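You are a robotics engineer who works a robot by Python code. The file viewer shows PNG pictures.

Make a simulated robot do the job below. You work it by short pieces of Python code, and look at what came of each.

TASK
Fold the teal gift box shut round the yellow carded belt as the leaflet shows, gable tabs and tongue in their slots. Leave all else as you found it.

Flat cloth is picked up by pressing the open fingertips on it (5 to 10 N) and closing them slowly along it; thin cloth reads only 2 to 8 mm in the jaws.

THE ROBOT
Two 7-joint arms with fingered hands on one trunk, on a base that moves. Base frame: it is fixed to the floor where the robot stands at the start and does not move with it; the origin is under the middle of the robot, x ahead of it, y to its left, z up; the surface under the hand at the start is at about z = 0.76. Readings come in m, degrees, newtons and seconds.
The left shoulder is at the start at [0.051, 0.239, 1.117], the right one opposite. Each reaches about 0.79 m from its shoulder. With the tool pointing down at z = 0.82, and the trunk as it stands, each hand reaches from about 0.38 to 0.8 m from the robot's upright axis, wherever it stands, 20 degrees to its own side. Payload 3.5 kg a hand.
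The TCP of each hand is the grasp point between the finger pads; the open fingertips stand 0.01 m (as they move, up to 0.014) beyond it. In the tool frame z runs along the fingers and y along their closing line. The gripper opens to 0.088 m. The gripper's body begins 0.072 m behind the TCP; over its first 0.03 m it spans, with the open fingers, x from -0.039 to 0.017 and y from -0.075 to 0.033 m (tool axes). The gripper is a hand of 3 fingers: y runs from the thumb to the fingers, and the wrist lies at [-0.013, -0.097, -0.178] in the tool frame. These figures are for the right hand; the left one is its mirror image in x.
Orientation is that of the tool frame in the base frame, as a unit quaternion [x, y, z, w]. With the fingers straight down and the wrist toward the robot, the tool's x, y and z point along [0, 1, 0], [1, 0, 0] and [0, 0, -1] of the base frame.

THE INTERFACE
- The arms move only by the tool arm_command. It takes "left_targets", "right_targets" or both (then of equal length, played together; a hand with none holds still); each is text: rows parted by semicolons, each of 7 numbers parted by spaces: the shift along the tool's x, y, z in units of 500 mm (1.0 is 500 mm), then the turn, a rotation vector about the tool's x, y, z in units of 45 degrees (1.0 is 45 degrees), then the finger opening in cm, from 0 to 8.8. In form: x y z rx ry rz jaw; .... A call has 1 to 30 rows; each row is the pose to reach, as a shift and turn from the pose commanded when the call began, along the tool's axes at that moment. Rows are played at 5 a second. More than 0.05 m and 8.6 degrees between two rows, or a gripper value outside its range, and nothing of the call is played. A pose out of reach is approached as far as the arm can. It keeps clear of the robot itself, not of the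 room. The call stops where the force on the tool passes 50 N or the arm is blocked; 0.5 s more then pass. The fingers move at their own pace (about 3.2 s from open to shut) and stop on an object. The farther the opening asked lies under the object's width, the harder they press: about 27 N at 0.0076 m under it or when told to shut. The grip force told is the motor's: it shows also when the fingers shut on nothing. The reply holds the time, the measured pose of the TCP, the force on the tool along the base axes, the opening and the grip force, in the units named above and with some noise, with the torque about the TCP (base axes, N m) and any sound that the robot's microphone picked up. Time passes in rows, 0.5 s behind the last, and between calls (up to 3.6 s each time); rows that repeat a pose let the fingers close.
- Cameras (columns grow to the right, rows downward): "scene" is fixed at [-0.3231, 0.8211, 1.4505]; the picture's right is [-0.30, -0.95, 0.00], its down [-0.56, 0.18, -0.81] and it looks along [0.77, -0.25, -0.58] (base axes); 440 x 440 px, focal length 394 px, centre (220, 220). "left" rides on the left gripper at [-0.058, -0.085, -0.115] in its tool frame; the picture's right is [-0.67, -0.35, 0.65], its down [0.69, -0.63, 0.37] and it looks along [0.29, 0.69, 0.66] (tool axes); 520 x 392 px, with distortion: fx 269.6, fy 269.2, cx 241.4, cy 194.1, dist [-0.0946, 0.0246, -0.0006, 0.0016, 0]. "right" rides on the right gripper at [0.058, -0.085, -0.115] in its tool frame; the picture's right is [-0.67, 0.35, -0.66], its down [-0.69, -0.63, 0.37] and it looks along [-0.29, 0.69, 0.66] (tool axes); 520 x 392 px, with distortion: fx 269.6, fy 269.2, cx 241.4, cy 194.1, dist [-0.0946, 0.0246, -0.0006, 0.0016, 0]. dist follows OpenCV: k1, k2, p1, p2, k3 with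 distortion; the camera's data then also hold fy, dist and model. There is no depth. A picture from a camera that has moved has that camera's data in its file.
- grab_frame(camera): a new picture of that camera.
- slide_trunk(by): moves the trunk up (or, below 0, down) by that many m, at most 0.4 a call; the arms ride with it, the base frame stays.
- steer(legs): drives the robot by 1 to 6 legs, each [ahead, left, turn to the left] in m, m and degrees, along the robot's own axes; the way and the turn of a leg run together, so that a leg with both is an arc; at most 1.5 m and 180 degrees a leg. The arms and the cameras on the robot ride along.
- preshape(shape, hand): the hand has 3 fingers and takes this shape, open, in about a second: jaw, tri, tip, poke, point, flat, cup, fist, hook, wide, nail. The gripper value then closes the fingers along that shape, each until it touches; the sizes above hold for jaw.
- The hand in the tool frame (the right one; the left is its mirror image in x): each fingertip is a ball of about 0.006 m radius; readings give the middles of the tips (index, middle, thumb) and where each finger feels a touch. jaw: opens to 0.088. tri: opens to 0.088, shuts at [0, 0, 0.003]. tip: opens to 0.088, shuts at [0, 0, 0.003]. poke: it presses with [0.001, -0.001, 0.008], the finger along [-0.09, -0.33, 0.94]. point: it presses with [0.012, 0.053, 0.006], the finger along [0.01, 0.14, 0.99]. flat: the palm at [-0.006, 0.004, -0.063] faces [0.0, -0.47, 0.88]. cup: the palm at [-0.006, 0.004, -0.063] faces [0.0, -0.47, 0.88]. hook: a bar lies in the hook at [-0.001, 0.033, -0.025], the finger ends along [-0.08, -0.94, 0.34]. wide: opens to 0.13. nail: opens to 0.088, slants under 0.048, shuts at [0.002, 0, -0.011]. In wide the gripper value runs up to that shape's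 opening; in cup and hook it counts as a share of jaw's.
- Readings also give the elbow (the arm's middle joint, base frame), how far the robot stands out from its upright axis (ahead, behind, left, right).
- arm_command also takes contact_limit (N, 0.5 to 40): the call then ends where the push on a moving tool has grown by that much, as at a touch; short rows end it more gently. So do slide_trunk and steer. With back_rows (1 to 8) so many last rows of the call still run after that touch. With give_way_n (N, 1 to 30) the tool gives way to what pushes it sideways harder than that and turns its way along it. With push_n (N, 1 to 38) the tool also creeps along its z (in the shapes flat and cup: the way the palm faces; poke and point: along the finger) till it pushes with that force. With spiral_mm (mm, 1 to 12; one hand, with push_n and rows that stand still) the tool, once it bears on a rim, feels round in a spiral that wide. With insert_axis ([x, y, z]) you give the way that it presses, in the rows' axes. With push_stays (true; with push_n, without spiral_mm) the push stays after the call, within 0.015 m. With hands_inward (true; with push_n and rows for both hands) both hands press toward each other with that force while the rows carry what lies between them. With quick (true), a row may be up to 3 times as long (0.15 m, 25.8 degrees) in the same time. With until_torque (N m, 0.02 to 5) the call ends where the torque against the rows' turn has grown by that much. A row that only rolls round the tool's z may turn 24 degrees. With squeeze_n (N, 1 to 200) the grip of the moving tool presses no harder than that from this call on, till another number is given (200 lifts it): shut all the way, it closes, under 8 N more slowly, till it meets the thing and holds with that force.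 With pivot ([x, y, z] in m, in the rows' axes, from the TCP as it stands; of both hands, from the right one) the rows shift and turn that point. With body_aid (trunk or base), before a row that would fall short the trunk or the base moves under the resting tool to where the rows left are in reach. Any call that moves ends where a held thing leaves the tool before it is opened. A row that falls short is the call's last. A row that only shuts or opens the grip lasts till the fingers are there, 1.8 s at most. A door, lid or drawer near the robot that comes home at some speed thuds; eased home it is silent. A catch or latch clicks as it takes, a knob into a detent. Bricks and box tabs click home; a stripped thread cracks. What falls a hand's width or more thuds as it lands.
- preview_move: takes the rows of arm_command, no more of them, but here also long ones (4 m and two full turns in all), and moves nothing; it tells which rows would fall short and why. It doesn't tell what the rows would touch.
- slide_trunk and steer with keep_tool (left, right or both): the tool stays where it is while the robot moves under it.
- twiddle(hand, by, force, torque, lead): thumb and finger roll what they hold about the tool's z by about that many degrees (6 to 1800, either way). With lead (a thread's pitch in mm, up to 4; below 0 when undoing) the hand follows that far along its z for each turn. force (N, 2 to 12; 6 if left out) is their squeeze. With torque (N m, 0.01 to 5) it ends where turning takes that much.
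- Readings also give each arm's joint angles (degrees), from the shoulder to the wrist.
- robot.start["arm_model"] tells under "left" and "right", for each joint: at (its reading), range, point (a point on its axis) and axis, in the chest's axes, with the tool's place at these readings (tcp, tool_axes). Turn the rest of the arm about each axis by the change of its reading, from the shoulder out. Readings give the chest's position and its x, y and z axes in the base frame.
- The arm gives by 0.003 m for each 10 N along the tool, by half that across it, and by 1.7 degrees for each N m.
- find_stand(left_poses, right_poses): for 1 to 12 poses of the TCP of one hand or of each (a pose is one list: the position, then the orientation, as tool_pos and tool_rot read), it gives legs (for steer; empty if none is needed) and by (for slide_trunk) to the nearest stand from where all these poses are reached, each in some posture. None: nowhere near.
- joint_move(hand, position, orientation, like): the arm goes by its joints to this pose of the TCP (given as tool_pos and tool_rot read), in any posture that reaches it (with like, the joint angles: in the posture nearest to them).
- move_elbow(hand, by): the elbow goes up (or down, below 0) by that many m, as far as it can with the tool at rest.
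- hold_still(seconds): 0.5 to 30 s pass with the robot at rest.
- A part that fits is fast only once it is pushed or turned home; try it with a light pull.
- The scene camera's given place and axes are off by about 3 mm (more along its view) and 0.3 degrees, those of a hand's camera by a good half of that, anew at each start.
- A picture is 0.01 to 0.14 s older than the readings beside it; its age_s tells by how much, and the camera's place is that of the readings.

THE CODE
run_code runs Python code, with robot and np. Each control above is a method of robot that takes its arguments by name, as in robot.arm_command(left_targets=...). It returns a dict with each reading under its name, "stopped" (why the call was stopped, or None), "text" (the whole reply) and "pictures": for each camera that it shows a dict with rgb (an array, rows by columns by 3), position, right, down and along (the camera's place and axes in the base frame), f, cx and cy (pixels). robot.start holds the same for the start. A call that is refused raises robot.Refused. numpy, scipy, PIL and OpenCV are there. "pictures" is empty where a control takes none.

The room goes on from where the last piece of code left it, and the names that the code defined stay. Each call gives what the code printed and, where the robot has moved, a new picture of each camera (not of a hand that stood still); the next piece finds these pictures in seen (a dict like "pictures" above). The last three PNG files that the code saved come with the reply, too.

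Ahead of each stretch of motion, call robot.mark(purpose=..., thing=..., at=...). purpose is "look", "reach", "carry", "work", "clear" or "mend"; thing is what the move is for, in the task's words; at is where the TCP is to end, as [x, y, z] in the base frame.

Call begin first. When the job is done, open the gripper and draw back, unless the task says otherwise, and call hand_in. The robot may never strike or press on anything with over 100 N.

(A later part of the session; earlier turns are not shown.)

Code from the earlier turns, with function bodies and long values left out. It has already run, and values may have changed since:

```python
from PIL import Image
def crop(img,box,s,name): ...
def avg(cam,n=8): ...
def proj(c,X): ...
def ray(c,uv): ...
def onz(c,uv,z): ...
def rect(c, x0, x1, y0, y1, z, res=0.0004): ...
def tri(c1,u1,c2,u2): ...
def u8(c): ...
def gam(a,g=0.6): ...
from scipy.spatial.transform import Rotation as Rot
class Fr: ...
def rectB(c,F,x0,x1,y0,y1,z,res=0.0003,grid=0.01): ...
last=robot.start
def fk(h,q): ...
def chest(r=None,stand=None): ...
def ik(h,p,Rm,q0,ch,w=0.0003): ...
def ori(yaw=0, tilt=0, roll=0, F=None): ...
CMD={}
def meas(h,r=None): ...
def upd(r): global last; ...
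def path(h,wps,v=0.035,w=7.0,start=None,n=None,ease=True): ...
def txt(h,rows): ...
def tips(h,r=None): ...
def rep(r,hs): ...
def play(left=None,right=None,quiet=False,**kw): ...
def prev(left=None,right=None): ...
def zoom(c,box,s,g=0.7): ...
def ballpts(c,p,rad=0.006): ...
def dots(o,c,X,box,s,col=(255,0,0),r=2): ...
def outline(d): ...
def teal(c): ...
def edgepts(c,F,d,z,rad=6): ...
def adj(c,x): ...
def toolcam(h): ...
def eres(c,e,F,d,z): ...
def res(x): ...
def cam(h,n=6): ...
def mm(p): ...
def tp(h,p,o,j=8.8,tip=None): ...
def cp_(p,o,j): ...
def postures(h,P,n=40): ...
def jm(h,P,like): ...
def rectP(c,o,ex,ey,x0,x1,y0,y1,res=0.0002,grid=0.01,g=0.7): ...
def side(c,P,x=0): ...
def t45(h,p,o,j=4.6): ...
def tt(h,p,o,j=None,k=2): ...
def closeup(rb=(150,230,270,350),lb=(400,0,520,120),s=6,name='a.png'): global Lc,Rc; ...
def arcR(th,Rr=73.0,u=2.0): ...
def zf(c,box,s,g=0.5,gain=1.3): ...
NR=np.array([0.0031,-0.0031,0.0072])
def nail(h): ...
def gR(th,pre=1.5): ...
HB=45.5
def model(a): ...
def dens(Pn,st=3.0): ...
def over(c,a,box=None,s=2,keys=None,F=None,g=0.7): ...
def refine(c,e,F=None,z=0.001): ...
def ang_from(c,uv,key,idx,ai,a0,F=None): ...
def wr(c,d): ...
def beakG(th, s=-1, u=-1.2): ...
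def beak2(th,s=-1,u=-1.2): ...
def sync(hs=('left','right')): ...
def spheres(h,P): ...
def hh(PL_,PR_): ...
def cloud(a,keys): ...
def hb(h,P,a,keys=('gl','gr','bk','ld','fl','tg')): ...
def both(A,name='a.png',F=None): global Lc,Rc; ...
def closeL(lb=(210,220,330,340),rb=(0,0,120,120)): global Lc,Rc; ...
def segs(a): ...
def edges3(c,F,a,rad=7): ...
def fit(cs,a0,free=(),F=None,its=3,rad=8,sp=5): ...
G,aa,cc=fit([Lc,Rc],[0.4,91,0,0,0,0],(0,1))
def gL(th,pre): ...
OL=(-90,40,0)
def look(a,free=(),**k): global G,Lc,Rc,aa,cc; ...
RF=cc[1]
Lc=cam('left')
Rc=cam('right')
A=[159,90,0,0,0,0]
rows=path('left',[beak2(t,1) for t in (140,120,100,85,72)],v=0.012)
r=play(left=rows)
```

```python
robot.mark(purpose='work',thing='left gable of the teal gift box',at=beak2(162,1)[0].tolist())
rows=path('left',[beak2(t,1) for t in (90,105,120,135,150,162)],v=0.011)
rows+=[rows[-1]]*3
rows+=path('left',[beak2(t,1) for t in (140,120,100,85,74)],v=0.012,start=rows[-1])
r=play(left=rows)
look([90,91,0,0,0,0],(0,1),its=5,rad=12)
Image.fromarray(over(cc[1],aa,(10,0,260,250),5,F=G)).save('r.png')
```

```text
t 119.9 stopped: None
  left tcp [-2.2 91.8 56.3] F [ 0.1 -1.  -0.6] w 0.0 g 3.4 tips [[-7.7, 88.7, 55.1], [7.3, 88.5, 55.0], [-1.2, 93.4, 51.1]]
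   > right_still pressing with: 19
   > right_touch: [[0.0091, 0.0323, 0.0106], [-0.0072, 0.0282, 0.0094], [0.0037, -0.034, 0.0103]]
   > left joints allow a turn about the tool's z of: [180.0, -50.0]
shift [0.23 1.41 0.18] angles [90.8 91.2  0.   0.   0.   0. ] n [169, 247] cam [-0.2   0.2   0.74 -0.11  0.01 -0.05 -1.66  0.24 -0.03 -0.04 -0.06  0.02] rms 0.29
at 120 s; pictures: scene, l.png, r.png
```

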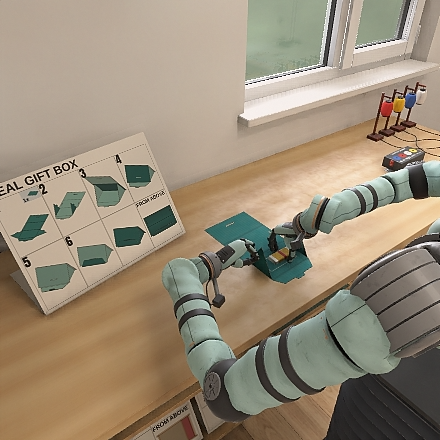

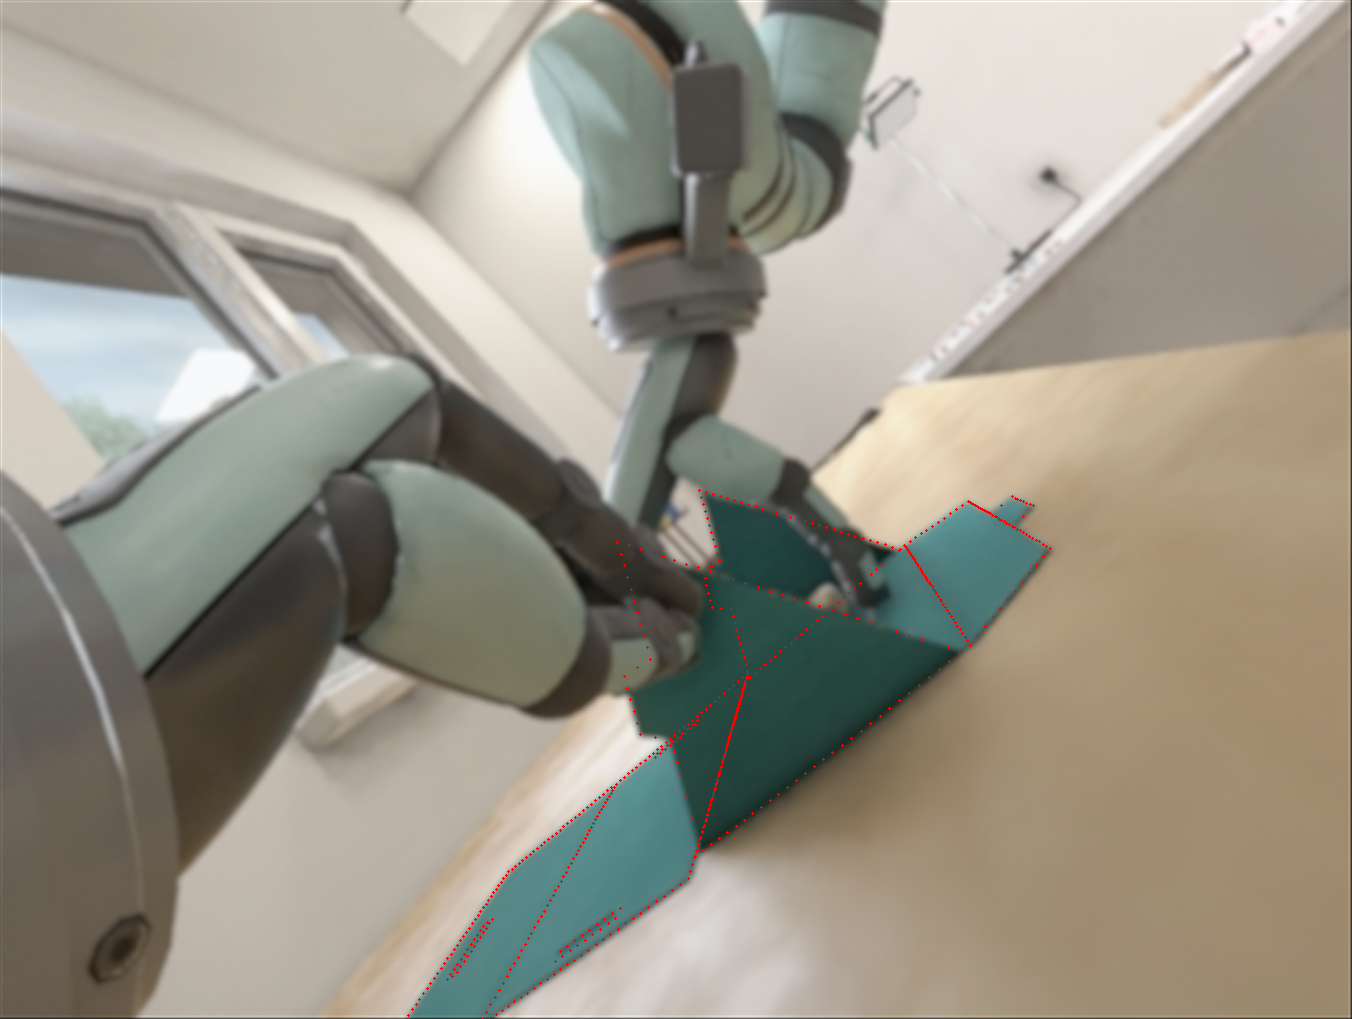

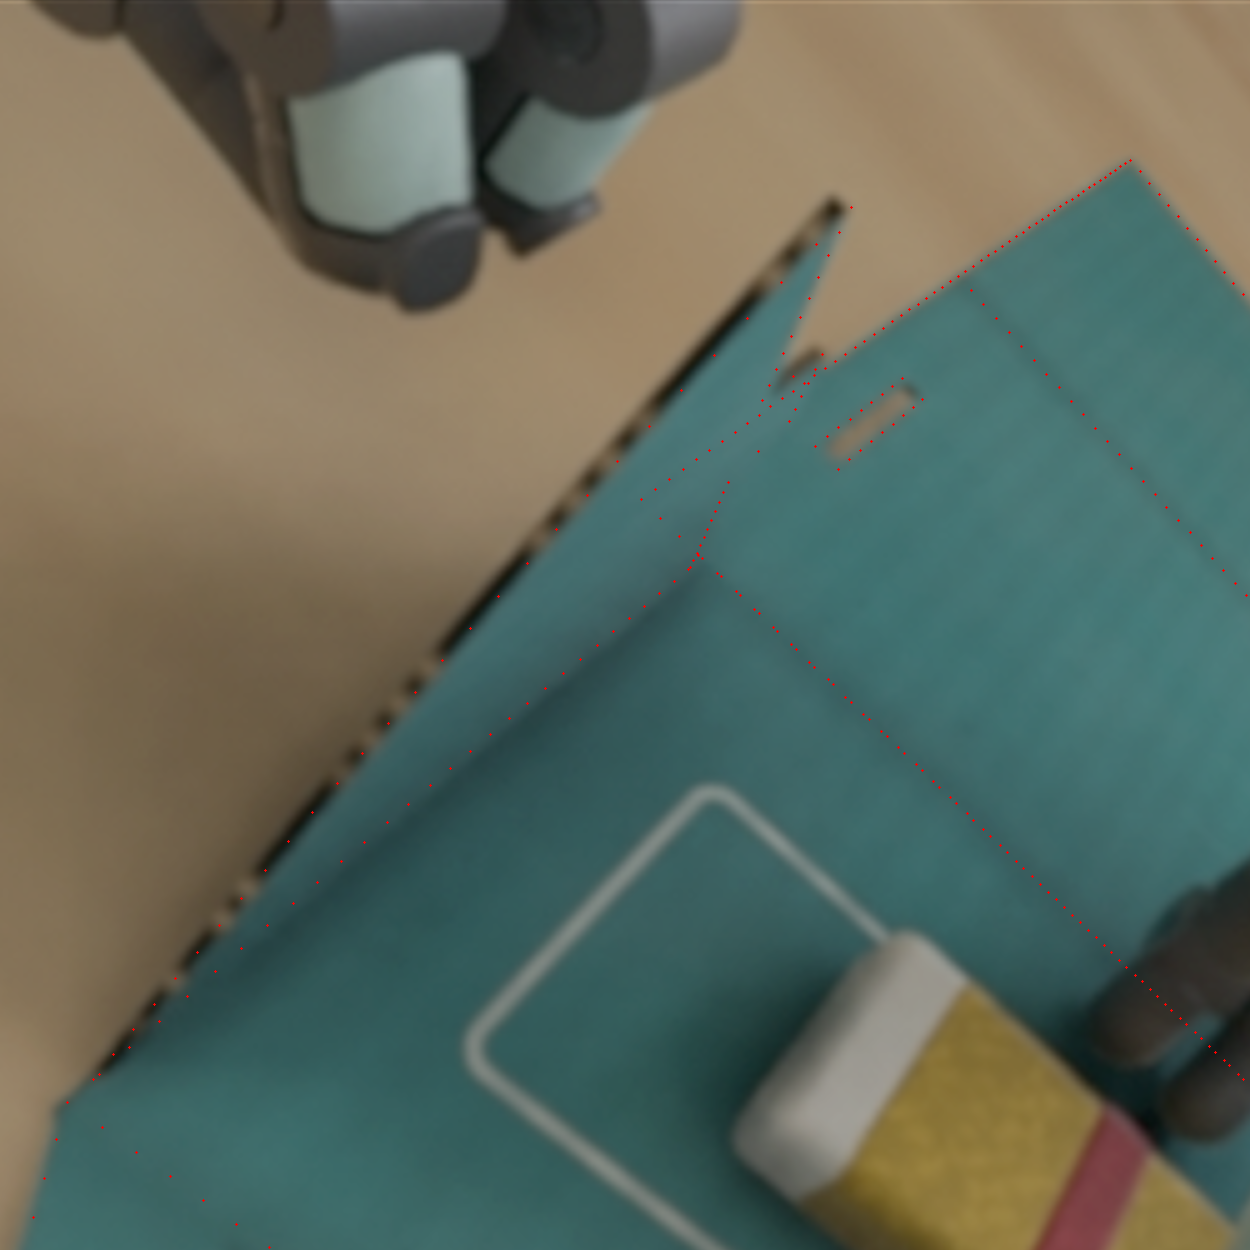

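```python
B=G; RF=cc[1]
TL=np.array([0.0003,-0.0292,0.0023]); NL=TL+NR*[-1,1,1]
def wallP(al,pre,Rr=72,zc=-0.2,ve=75.3,nl=NL):
    t=np.radians(al); k=al/65
    Q=B.R@Rot.from_euler('y',-36*k,degrees=True).as_matrix()@B.R.T@ori(-55-17*k,35+3*k,0)
    return (mm((HB+Rr*np.cos(t),ve-pre,zc+min(al,2)*0.4+Rr*np.sin(t)))-Q@nl,Q,4.6)
PRh=(*meas('right'),4.6); q=np.array(last['left_joint angles'])
for al in (0,15,30,45,55,65,70):
    P=wallP(al,3); A=[90,90,al,0,0,0]; t=np.radians(al)
    d=B.R.T@(P[1]@(TL-NL))*1000; hgt=-d[0]*np.sin(t)+d[2]*np.cos(t)
    q,e,pts=ik('left',P[0],P[1],q,chest())
    print(al,'lead %.1f h %.1f dist %.1f'%(d[1],hgt,np.hypot(d[1],hgt-1)),hb('left',P,A,['gl','ld']),hb('right',PRh,A,['bk'])['bk'],hh(P,PRh),q.round(0),round(e,3),(B.l(pts[5])*1000).round(0),(B.l(P[0]+P[1]@[-0.058,-0.085,-0.115])*1000).round(0))
print([B.l(x)*1000 for x in ([0.565,0.645,0.76],[0.365,1.015,0.76])])
P0=wallP(0,-7,zc=10)
rows=path('left',[cp_((10,112,62),(-85,45,0),2.0),(wallP(0,-22,zc=38)[0]-B.R[:,0]*0.03,ori(-65,38,0),4.6),P0],v=0.022,w=6)
prev(left=rows+[wallP(a,3) for a in (0,20,40,65)])
```

```text
0 lead 3.1 h 7.7 dist 7.4 {'gl': (51, 51), 'ld': (12, 0), 'tab': (1, 0)} (8, 12) (85, (24, 24)) [ 40.  24. -22.  74.  96. -41. -46.] 0.001 [ 38. 213. 116.] [  7. 134.  72.]
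15 lead 3.0 h 7.4 dist 7.1 {'gl': (60, 51), 'ld': (11, 0), 'tab': (21, 0)} (8, 12) (78, (21, 24)) [ 37.  23. -19.  78. 101. -43. -57.] 0.0 [ 29. 219. 122.] [ -1. 143.  73.]
30 lead 3.0 h 7.0 dist 6.7 {'gl': (61, 9), 'ld': (10, 0), 'tab': (38, 0)} (8, 12) (66, (18, 24)) [ 35.  23. -16.  82. 105. -46. -68.] 0.0 [ 18. 225. 127.] [-10. 151.  73.]
45 lead 2.9 h 6.4 dist 6.2 {'gl': (57, 8), 'ld': (9, 0), 'tab': (49, 51)} (8, 12) (53, (16, 24)) [ 32.  22. -14.  86. 109. -50. -77.] 0.0 [  4. 230. 130.] [-20. 158.  72.]
55 lead 2.9 h 6.0 dist 5.8 {'gl': (52, 5), 'ld': (8, 0), 'tab': (46, 51)} (7, 14) (44, (13, 24)) [ 30.  21. -12.  89. 112. -52. -83.] 0.0 [ -6. 233. 132.] [-27. 163.  70.]
65 lead 2.9 h 5.5 dist 5.3 {'gl': (46, 2), 'ld': (7, 0), 'tab': (43, 51)} (5, 14) (36, (12, 24)) [ 28.  21. -12.  92. 114. -55. -89.] 0.0 [-17. 235. 132.] [-35. 168.  67.]
70 lead 2.8 h 5.2 dist 5.1 {'gl': (43, 2), 'ld': (7, 0), 'tab': (41, 51)} (3, 18) (32, (12, 24)) [ 26.  21. -11.  93. 114. -56. -92.] 0.0 [-23. 236. 131.] [-38. 170.  65.]
[array([253.5256, 118.0934,   0.    ]), array([201.001 , 535.3956,   0.    ])]
every row is in reach
left fingertips at the last pose, as now bent (base frame): [[0.413, 0.513, 0.851], [0.422, 0.522, 0.858], [0.415, 0.521, 0.85]]
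at 120 s; pictures: scene
```

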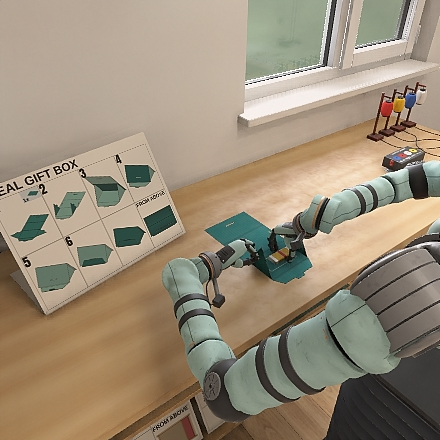

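```python
def wallP(al,pre,Rr=72,zc=-0.2,ve=75.3,nl=NL):
    t=np.radians(al); k=al/65
    Q=B.R@Rot.from_euler('y',-39*k,degrees=True).as_matrix()@B.R.T@ori(-55-17*k,35+7*k,0)
    return (mm((HB+Rr*np.cos(t),ve-pre,zc+min(al,2)*0.4+Rr*np.sin(t)))-Q@nl,Q,4.6)
for P in rows[::2]: print(hb('left',P,[90,90,0,0,0,0],['gl']))
robot.mark(purpose='reach',thing='back wall of the teal gift box',at=wallP(0,-6)[0].tolist())
r=play(left=rows)
nl=nail('left')
r=play(left=path('left',[wallP(0,-7,zc=-5,nl=nl)],n=10,ease=False),contact_limit=1.8)
print(r['left_fingertips'], B.l(CMD['left'][0]+CMD['left'][1]@nail('left'))*1000)
look([90.8,91,0,0,0,0],(0,1))
```

```text
{'gl': (20, 12), 'tab': (43, 0)}
{'gl': (26, 12), 'tab': (42, 0)}
{'gl': (44, 12), 'tab': (40, 0)}
{'gl': (65, 0), 'tab': (38, 0)}
{'gl': (69, 51), 'tab': (17, 0)}
t 122.4 stopped: None
  left tcp [132.7  66.7  36.6] F [-0.  -0.3 -0.1] w 0.0445 g 0.1 tips [[143.0, 43.0, 49.7], [154.7, 51.2, 51.3], [120.9, 84.7, 17.6]]
   > right_still pressing with: 19
   > right_touch: [[0.0081, 0.0307, 0.0098], [-0.0071, 0.0288, 0.0101], [0.0032, -0.0338, 0.009]]
   > left joints allow a turn about the tool's z of: [210.0, -10.0]
t 124.6 stopped: stopped in row 9 (left hand): the force on the tool changed by as much as was asked; the commanded pose now lies on the row's line, as far along as the tool got
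  left tcp [131.   67.8  26.1] F [0.4 0.8 1.5] w 0.0444 g 0.0 tips [[141.3, 44.1, 39.2], [152.9, 52.3, 40.8], [119.2, 85.9, 7.1]]
   > left_touch: [-, -, [-0.0035, -0.0331, 0.0094]]
   > right_still pressing with: 19
   > right_touch: [[0.0078, 0.031, 0.0104], [-0.0074, 0.0298, 0.0098], [0.0037, -0.0336, 0.0103]]
   > left joints allow a turn about the tool's z of: [210.0, -10.0]
   > stopped in row 9 (left hand): the force on the tool changed by as much as was asked; the commanded pose now lies on the row's line, as far along as the tool got
[[-0.005, 0.0283, 0.0039], [0.0092, 0.0291, 0.0025], [0.0005, -0.0286, 0.0031]] [117.5262  82.7859  -0.5758]
shift [-0.03  0.08 -0.17] angles [90.9 91.2  0.   0.   0.   0. ] n [183, 237] cam [ 0.55 -1.02  0.31 -0.15 -0.09 -0.03 -1.64 -0.67  0.3  -0.11 -0.02  0.13] rms 0.31
at 125 s; pictures: scene, left, l.png, r.png
```

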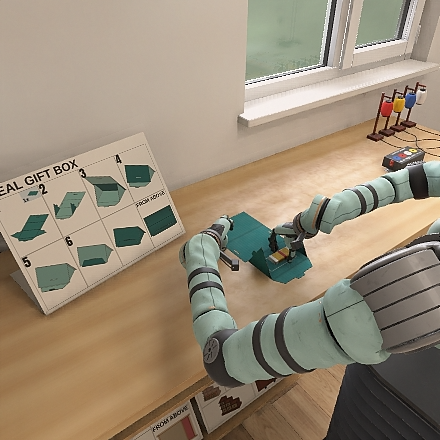

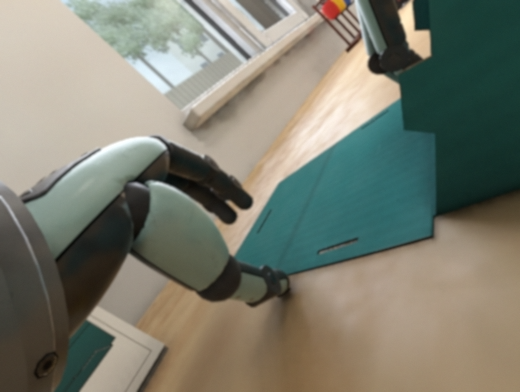

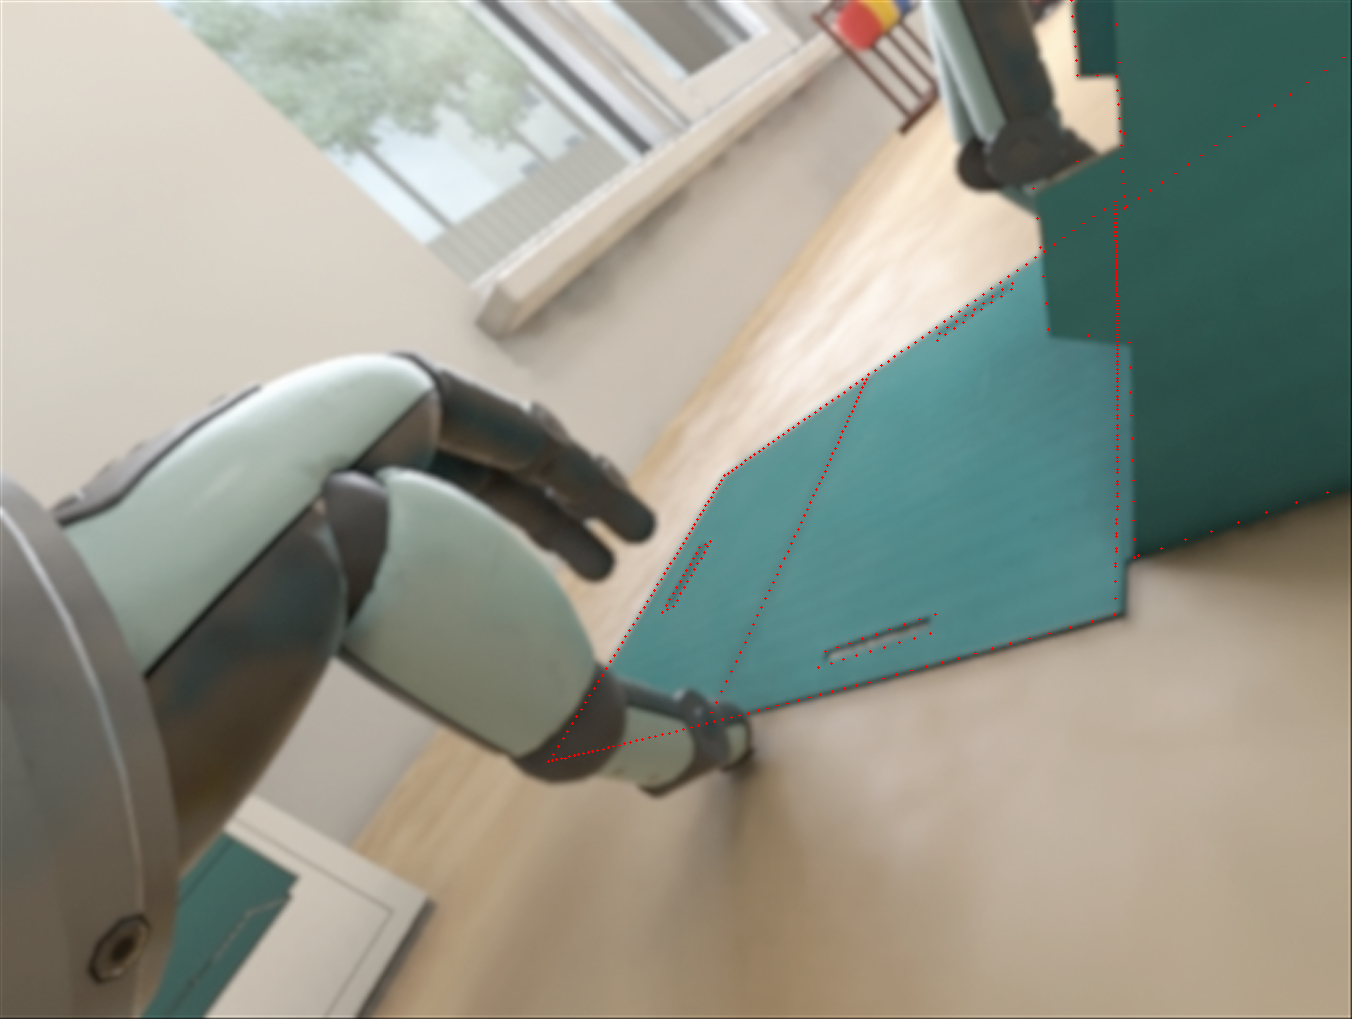

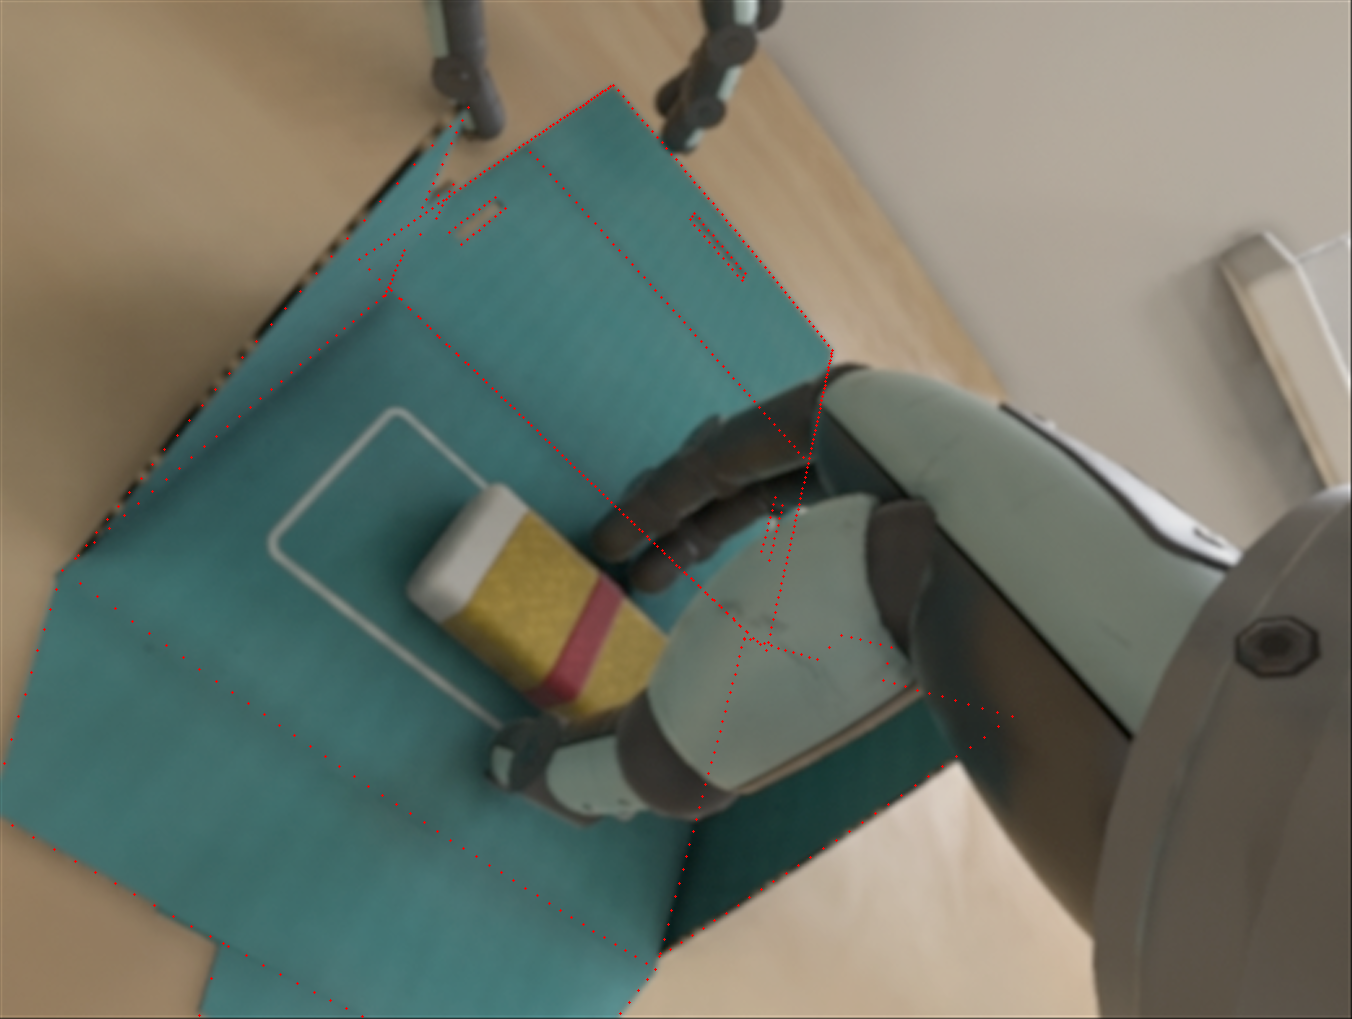

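```python
nl=nail('left'); kw=dict(zc=-0.9,nl=nl,ve=75.0)
rows=[wallP(0,x,**kw) for x in (-4,-1.5,0.5,2.2,3.5)]+[wallP(t,3.5+t/60,**kw) for t in (1.5,5,11,18,26,34,42,50,57,62,65)]
robot.mark(purpose='work',thing='back wall of the teal gift box',at=rows[-1][0].tolist())
r=play(left=rows)
print(r['left_fingertips'])
both([90.8,91,65,0,0,0])
```

```text
t 128.2 stopped: None
  left tcp [63.5 54.1 92.8] F [0.6 0.6 0. ] w 0.0458 g 0.1 tips [[55.5, 30.1, 106.9], [64.9, 34.8, 116.5], [72.6, 72.6, 72.7]]
   > right_still pressing with: 19
   > right_touch: [[0.0084, 0.03, 0.0098], [-0.0079, 0.0293, 0.0106], [0.004, -0.0325, 0.0103]]
   > left joints allow a turn about the tool's z of: [330.0, -60.0]
[[-0.005, 0.0283, 0.0039], [0.0092, 0.0291, 0.0025], [0.0005, -0.0286, 0.0031]]
at 128 s; pictures: scene, left, l.png, r.png
```

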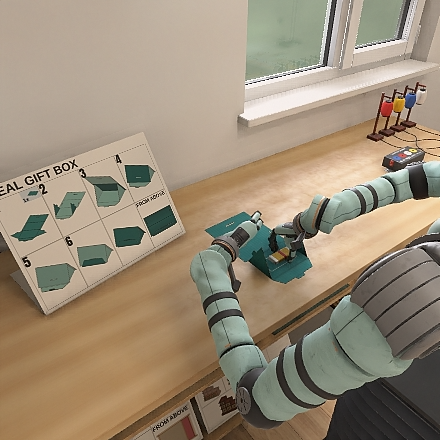

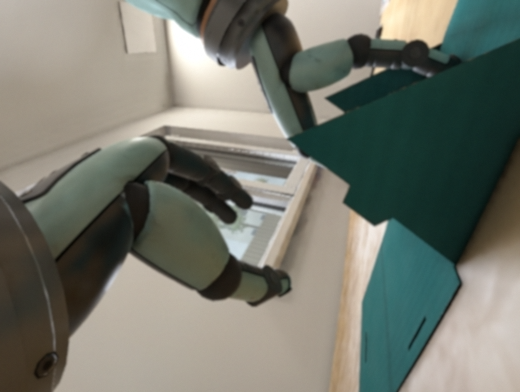

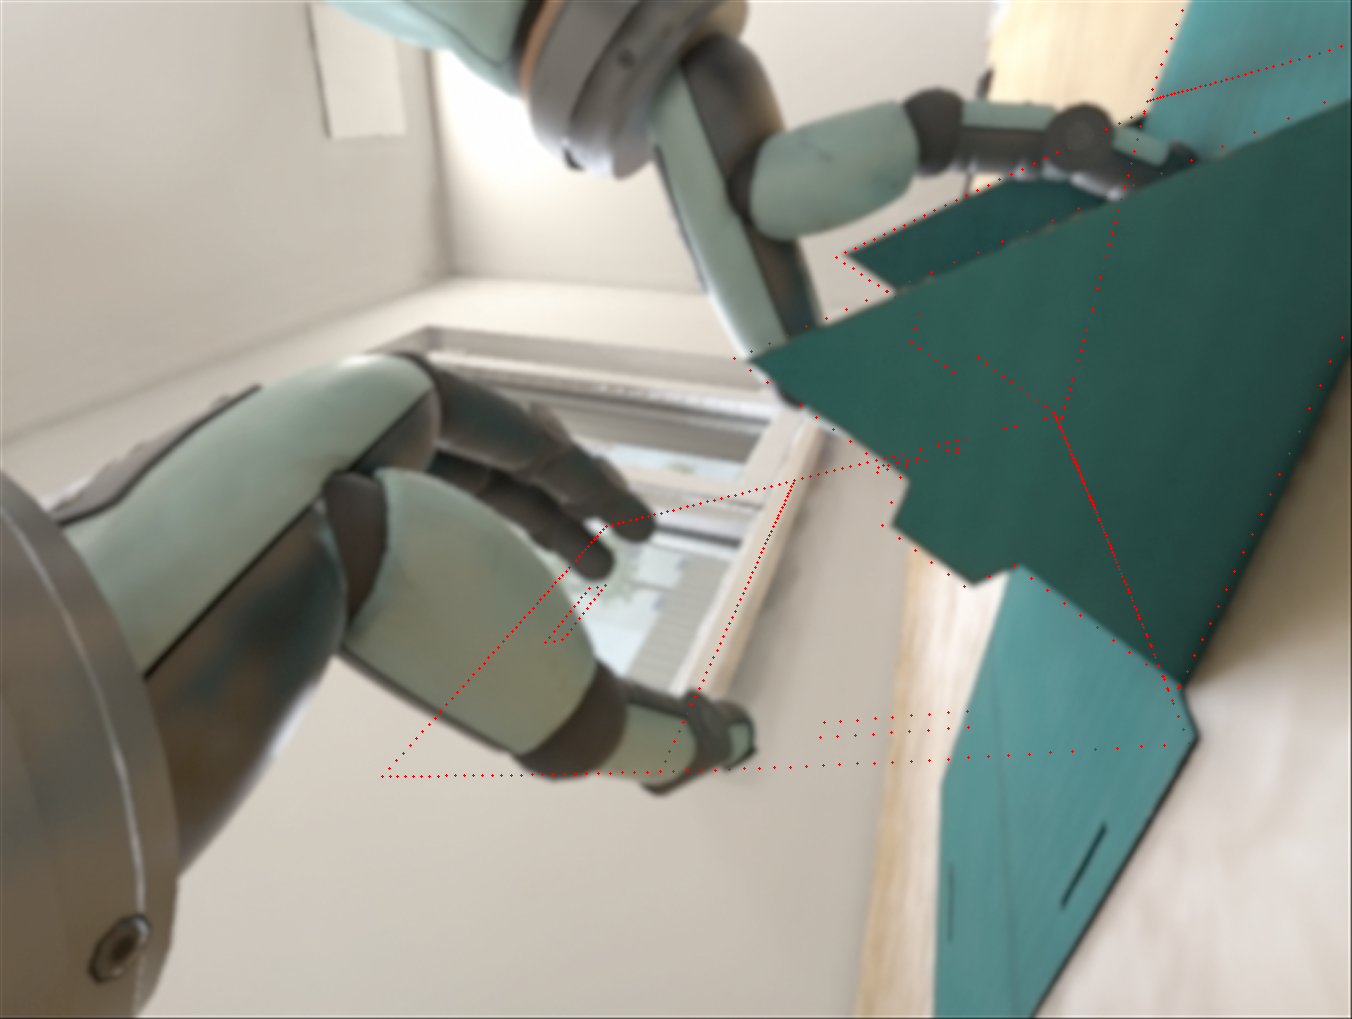

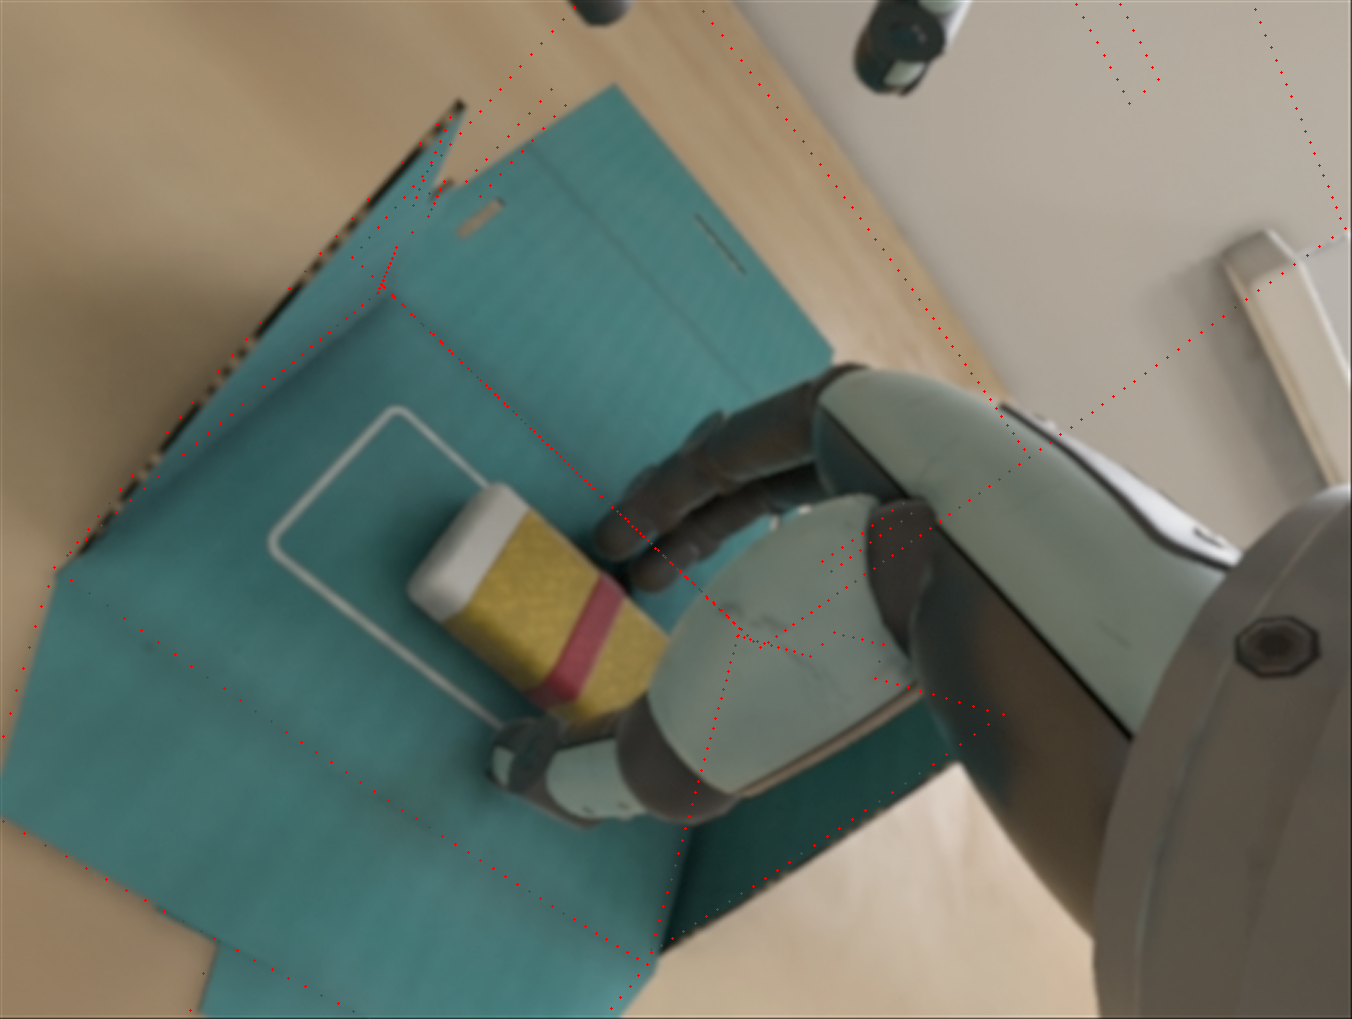

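```python
G,aa,cc=fit([Lc,Rc],[90.8,91,0,0,0,0],(0,1,2))
robot.mark(purpose='mend',thing='back wall of the teal gift box',at=wallP(0,2,**kw)[0].tolist())
r=play(left=path('left',[wallP(35,-3,**kw),wallP(10,-6,**kw),wallP(0,-6,zc=4,nl=nl)],v=0.015,w=6),quiet=True)
r=play(left=[wallP(0,-6,zc=z,nl=nl) for z in (2,0.5,-0.7,-1.5,-1.5)],contact_limit=6)
print(r['left_fingertips'])
```

```text
shift [ 0.37 -1.59 -0.18] angles [90.7 90.8  0.2  0.   0.   0. ] n [125, 247] cam [-1.69 -0.23  0.01 -0.04  0.12  0.03 -0.45  0.32  1.11  0.01  0.02  0.08] rms 0.32
t 131.9 stopped: None
  left tcp [131.3  64.9  25.9] F [-0.2  1.5  1.6] w 0.0456 g 0.1 tips [[141.8, 41.2, 38.9], [153.4, 49.5, 40.5], [119.2, 82.9, 7.0]]
   > left_touch: [-, -, [-0.0027, -0.033, 0.0101]]
   > right_still pressing with: 19
   > right_touch: [[0.0086, 0.0311, 0.0102], [-0.0073, 0.0283, 0.0093], [0.0028, -0.0332, 0.0089]]
   > left joints allow a turn about the tool's z of: [210.0, -10.0]
[[-0.005, 0.0283, 0.0039], [0.0092, 0.0291, 0.0025], [0.0005, -0.0286, 0.0031]]
at 132 s; pictures: scene, left
```

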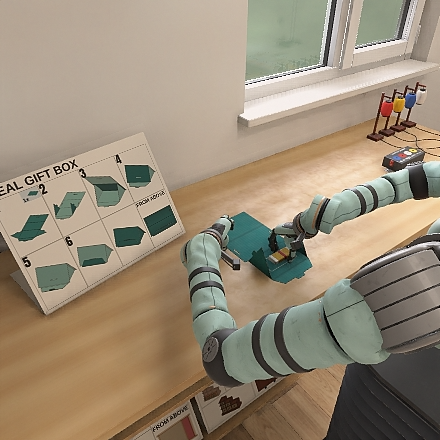

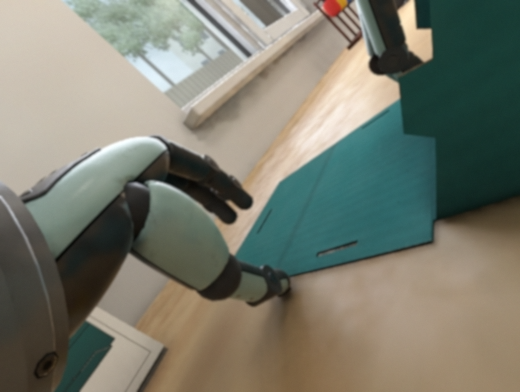

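```python
kw=dict(zc=-2.1,nl=nl,ve=75.0)
r=play(left=[wallP(0,x,**kw) for x in (-3.5,-1,1.5,3.3,4.5,4.5)])
print(r['left_fingertips'])
closeL(rb=(150,10,270,130))
```

```text
t 133.6 stopped: None
  left tcp [131.6  55.6  27.6] F [-0.2  3.7  5. ] w 0.0481 g 0.1 tips [[142.2, 31.8, 40.5], [153.7, 40.1, 42.1], [118.8, 76.0, 7.9]]
   > left_touch: [-, -, [-0.0015, -0.0358, 0.0094]]
   > right_still pressing with: 19
   > right_touch: [[0.0079, 0.0316, 0.0095], [-0.0068, 0.0284, 0.0101], [0.0028, -0.0331, 0.0088]]
   > left joints allow a turn about the tool's z of: [220.0, -10.0]
[[-0.005, 0.0283, 0.0039], [0.0092, 0.0291, 0.0025], [0.0012, -0.031, 0.0025]]
at 134 s; pictures: scene, left, a.png
```

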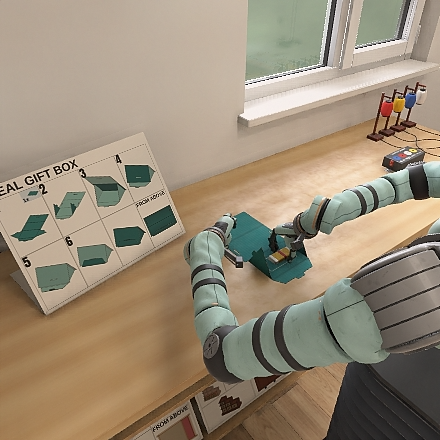

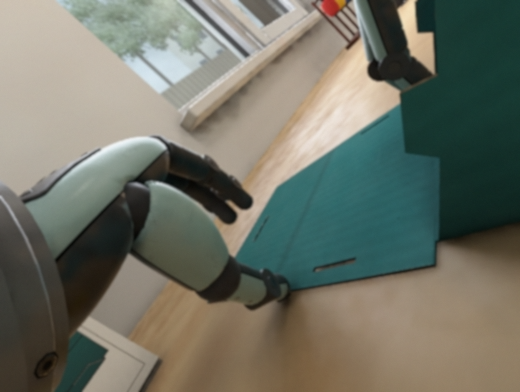

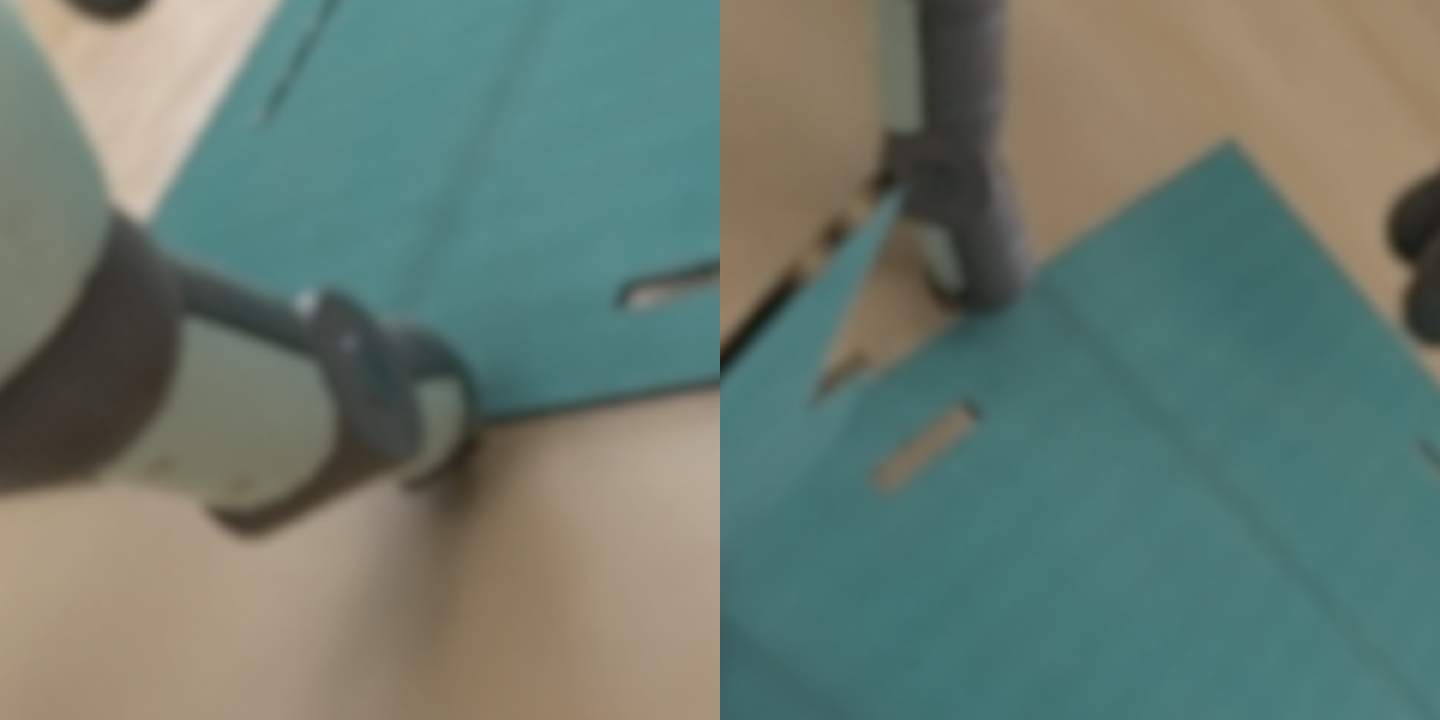

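```python
kw2=dict(zc=-0.9,nl=nl,ve=75.0)
rows=[wallP(0,5.5,zc=-1.5,nl=nl,ve=75.0)]+[wallP(t,5.5+t/100,**kw2) for t in (1.5,5,11,18,26,34,42,50,57,62,65)]
robot.mark(purpose='work',thing='back wall of the teal gift box',at=rows[-1][0].tolist())
r=play(left=rows)
print(r['left_fingertips'])
both([90.8,91,65,0,0,0])
```

```text
t 136.4 stopped: None
  left tcp [62.5 52.5 93.9] F [-0.3  0.2 -1.1] w 0.0458 g 0.0 tips [[54.6, 28.4, 107.9], [63.9, 33.1, 117.6], [71.2, 71.0, 72.6]]
   > right_still pressing with: 19
   > right_touch: [[0.0088, 0.0314, 0.01], [-0.0075, 0.0293, 0.01], [0.0024, -0.0338, 0.0097]]
   > left joints allow a turn about the tool's z of: [330.0, -60.0]
[[-0.005, 0.0283, 0.0039], [0.0092, 0.0291, 0.0025], [-0.0006, -0.0293, 0.0033]]
at 136 s; pictures: scene, left, l.png, r.png
```

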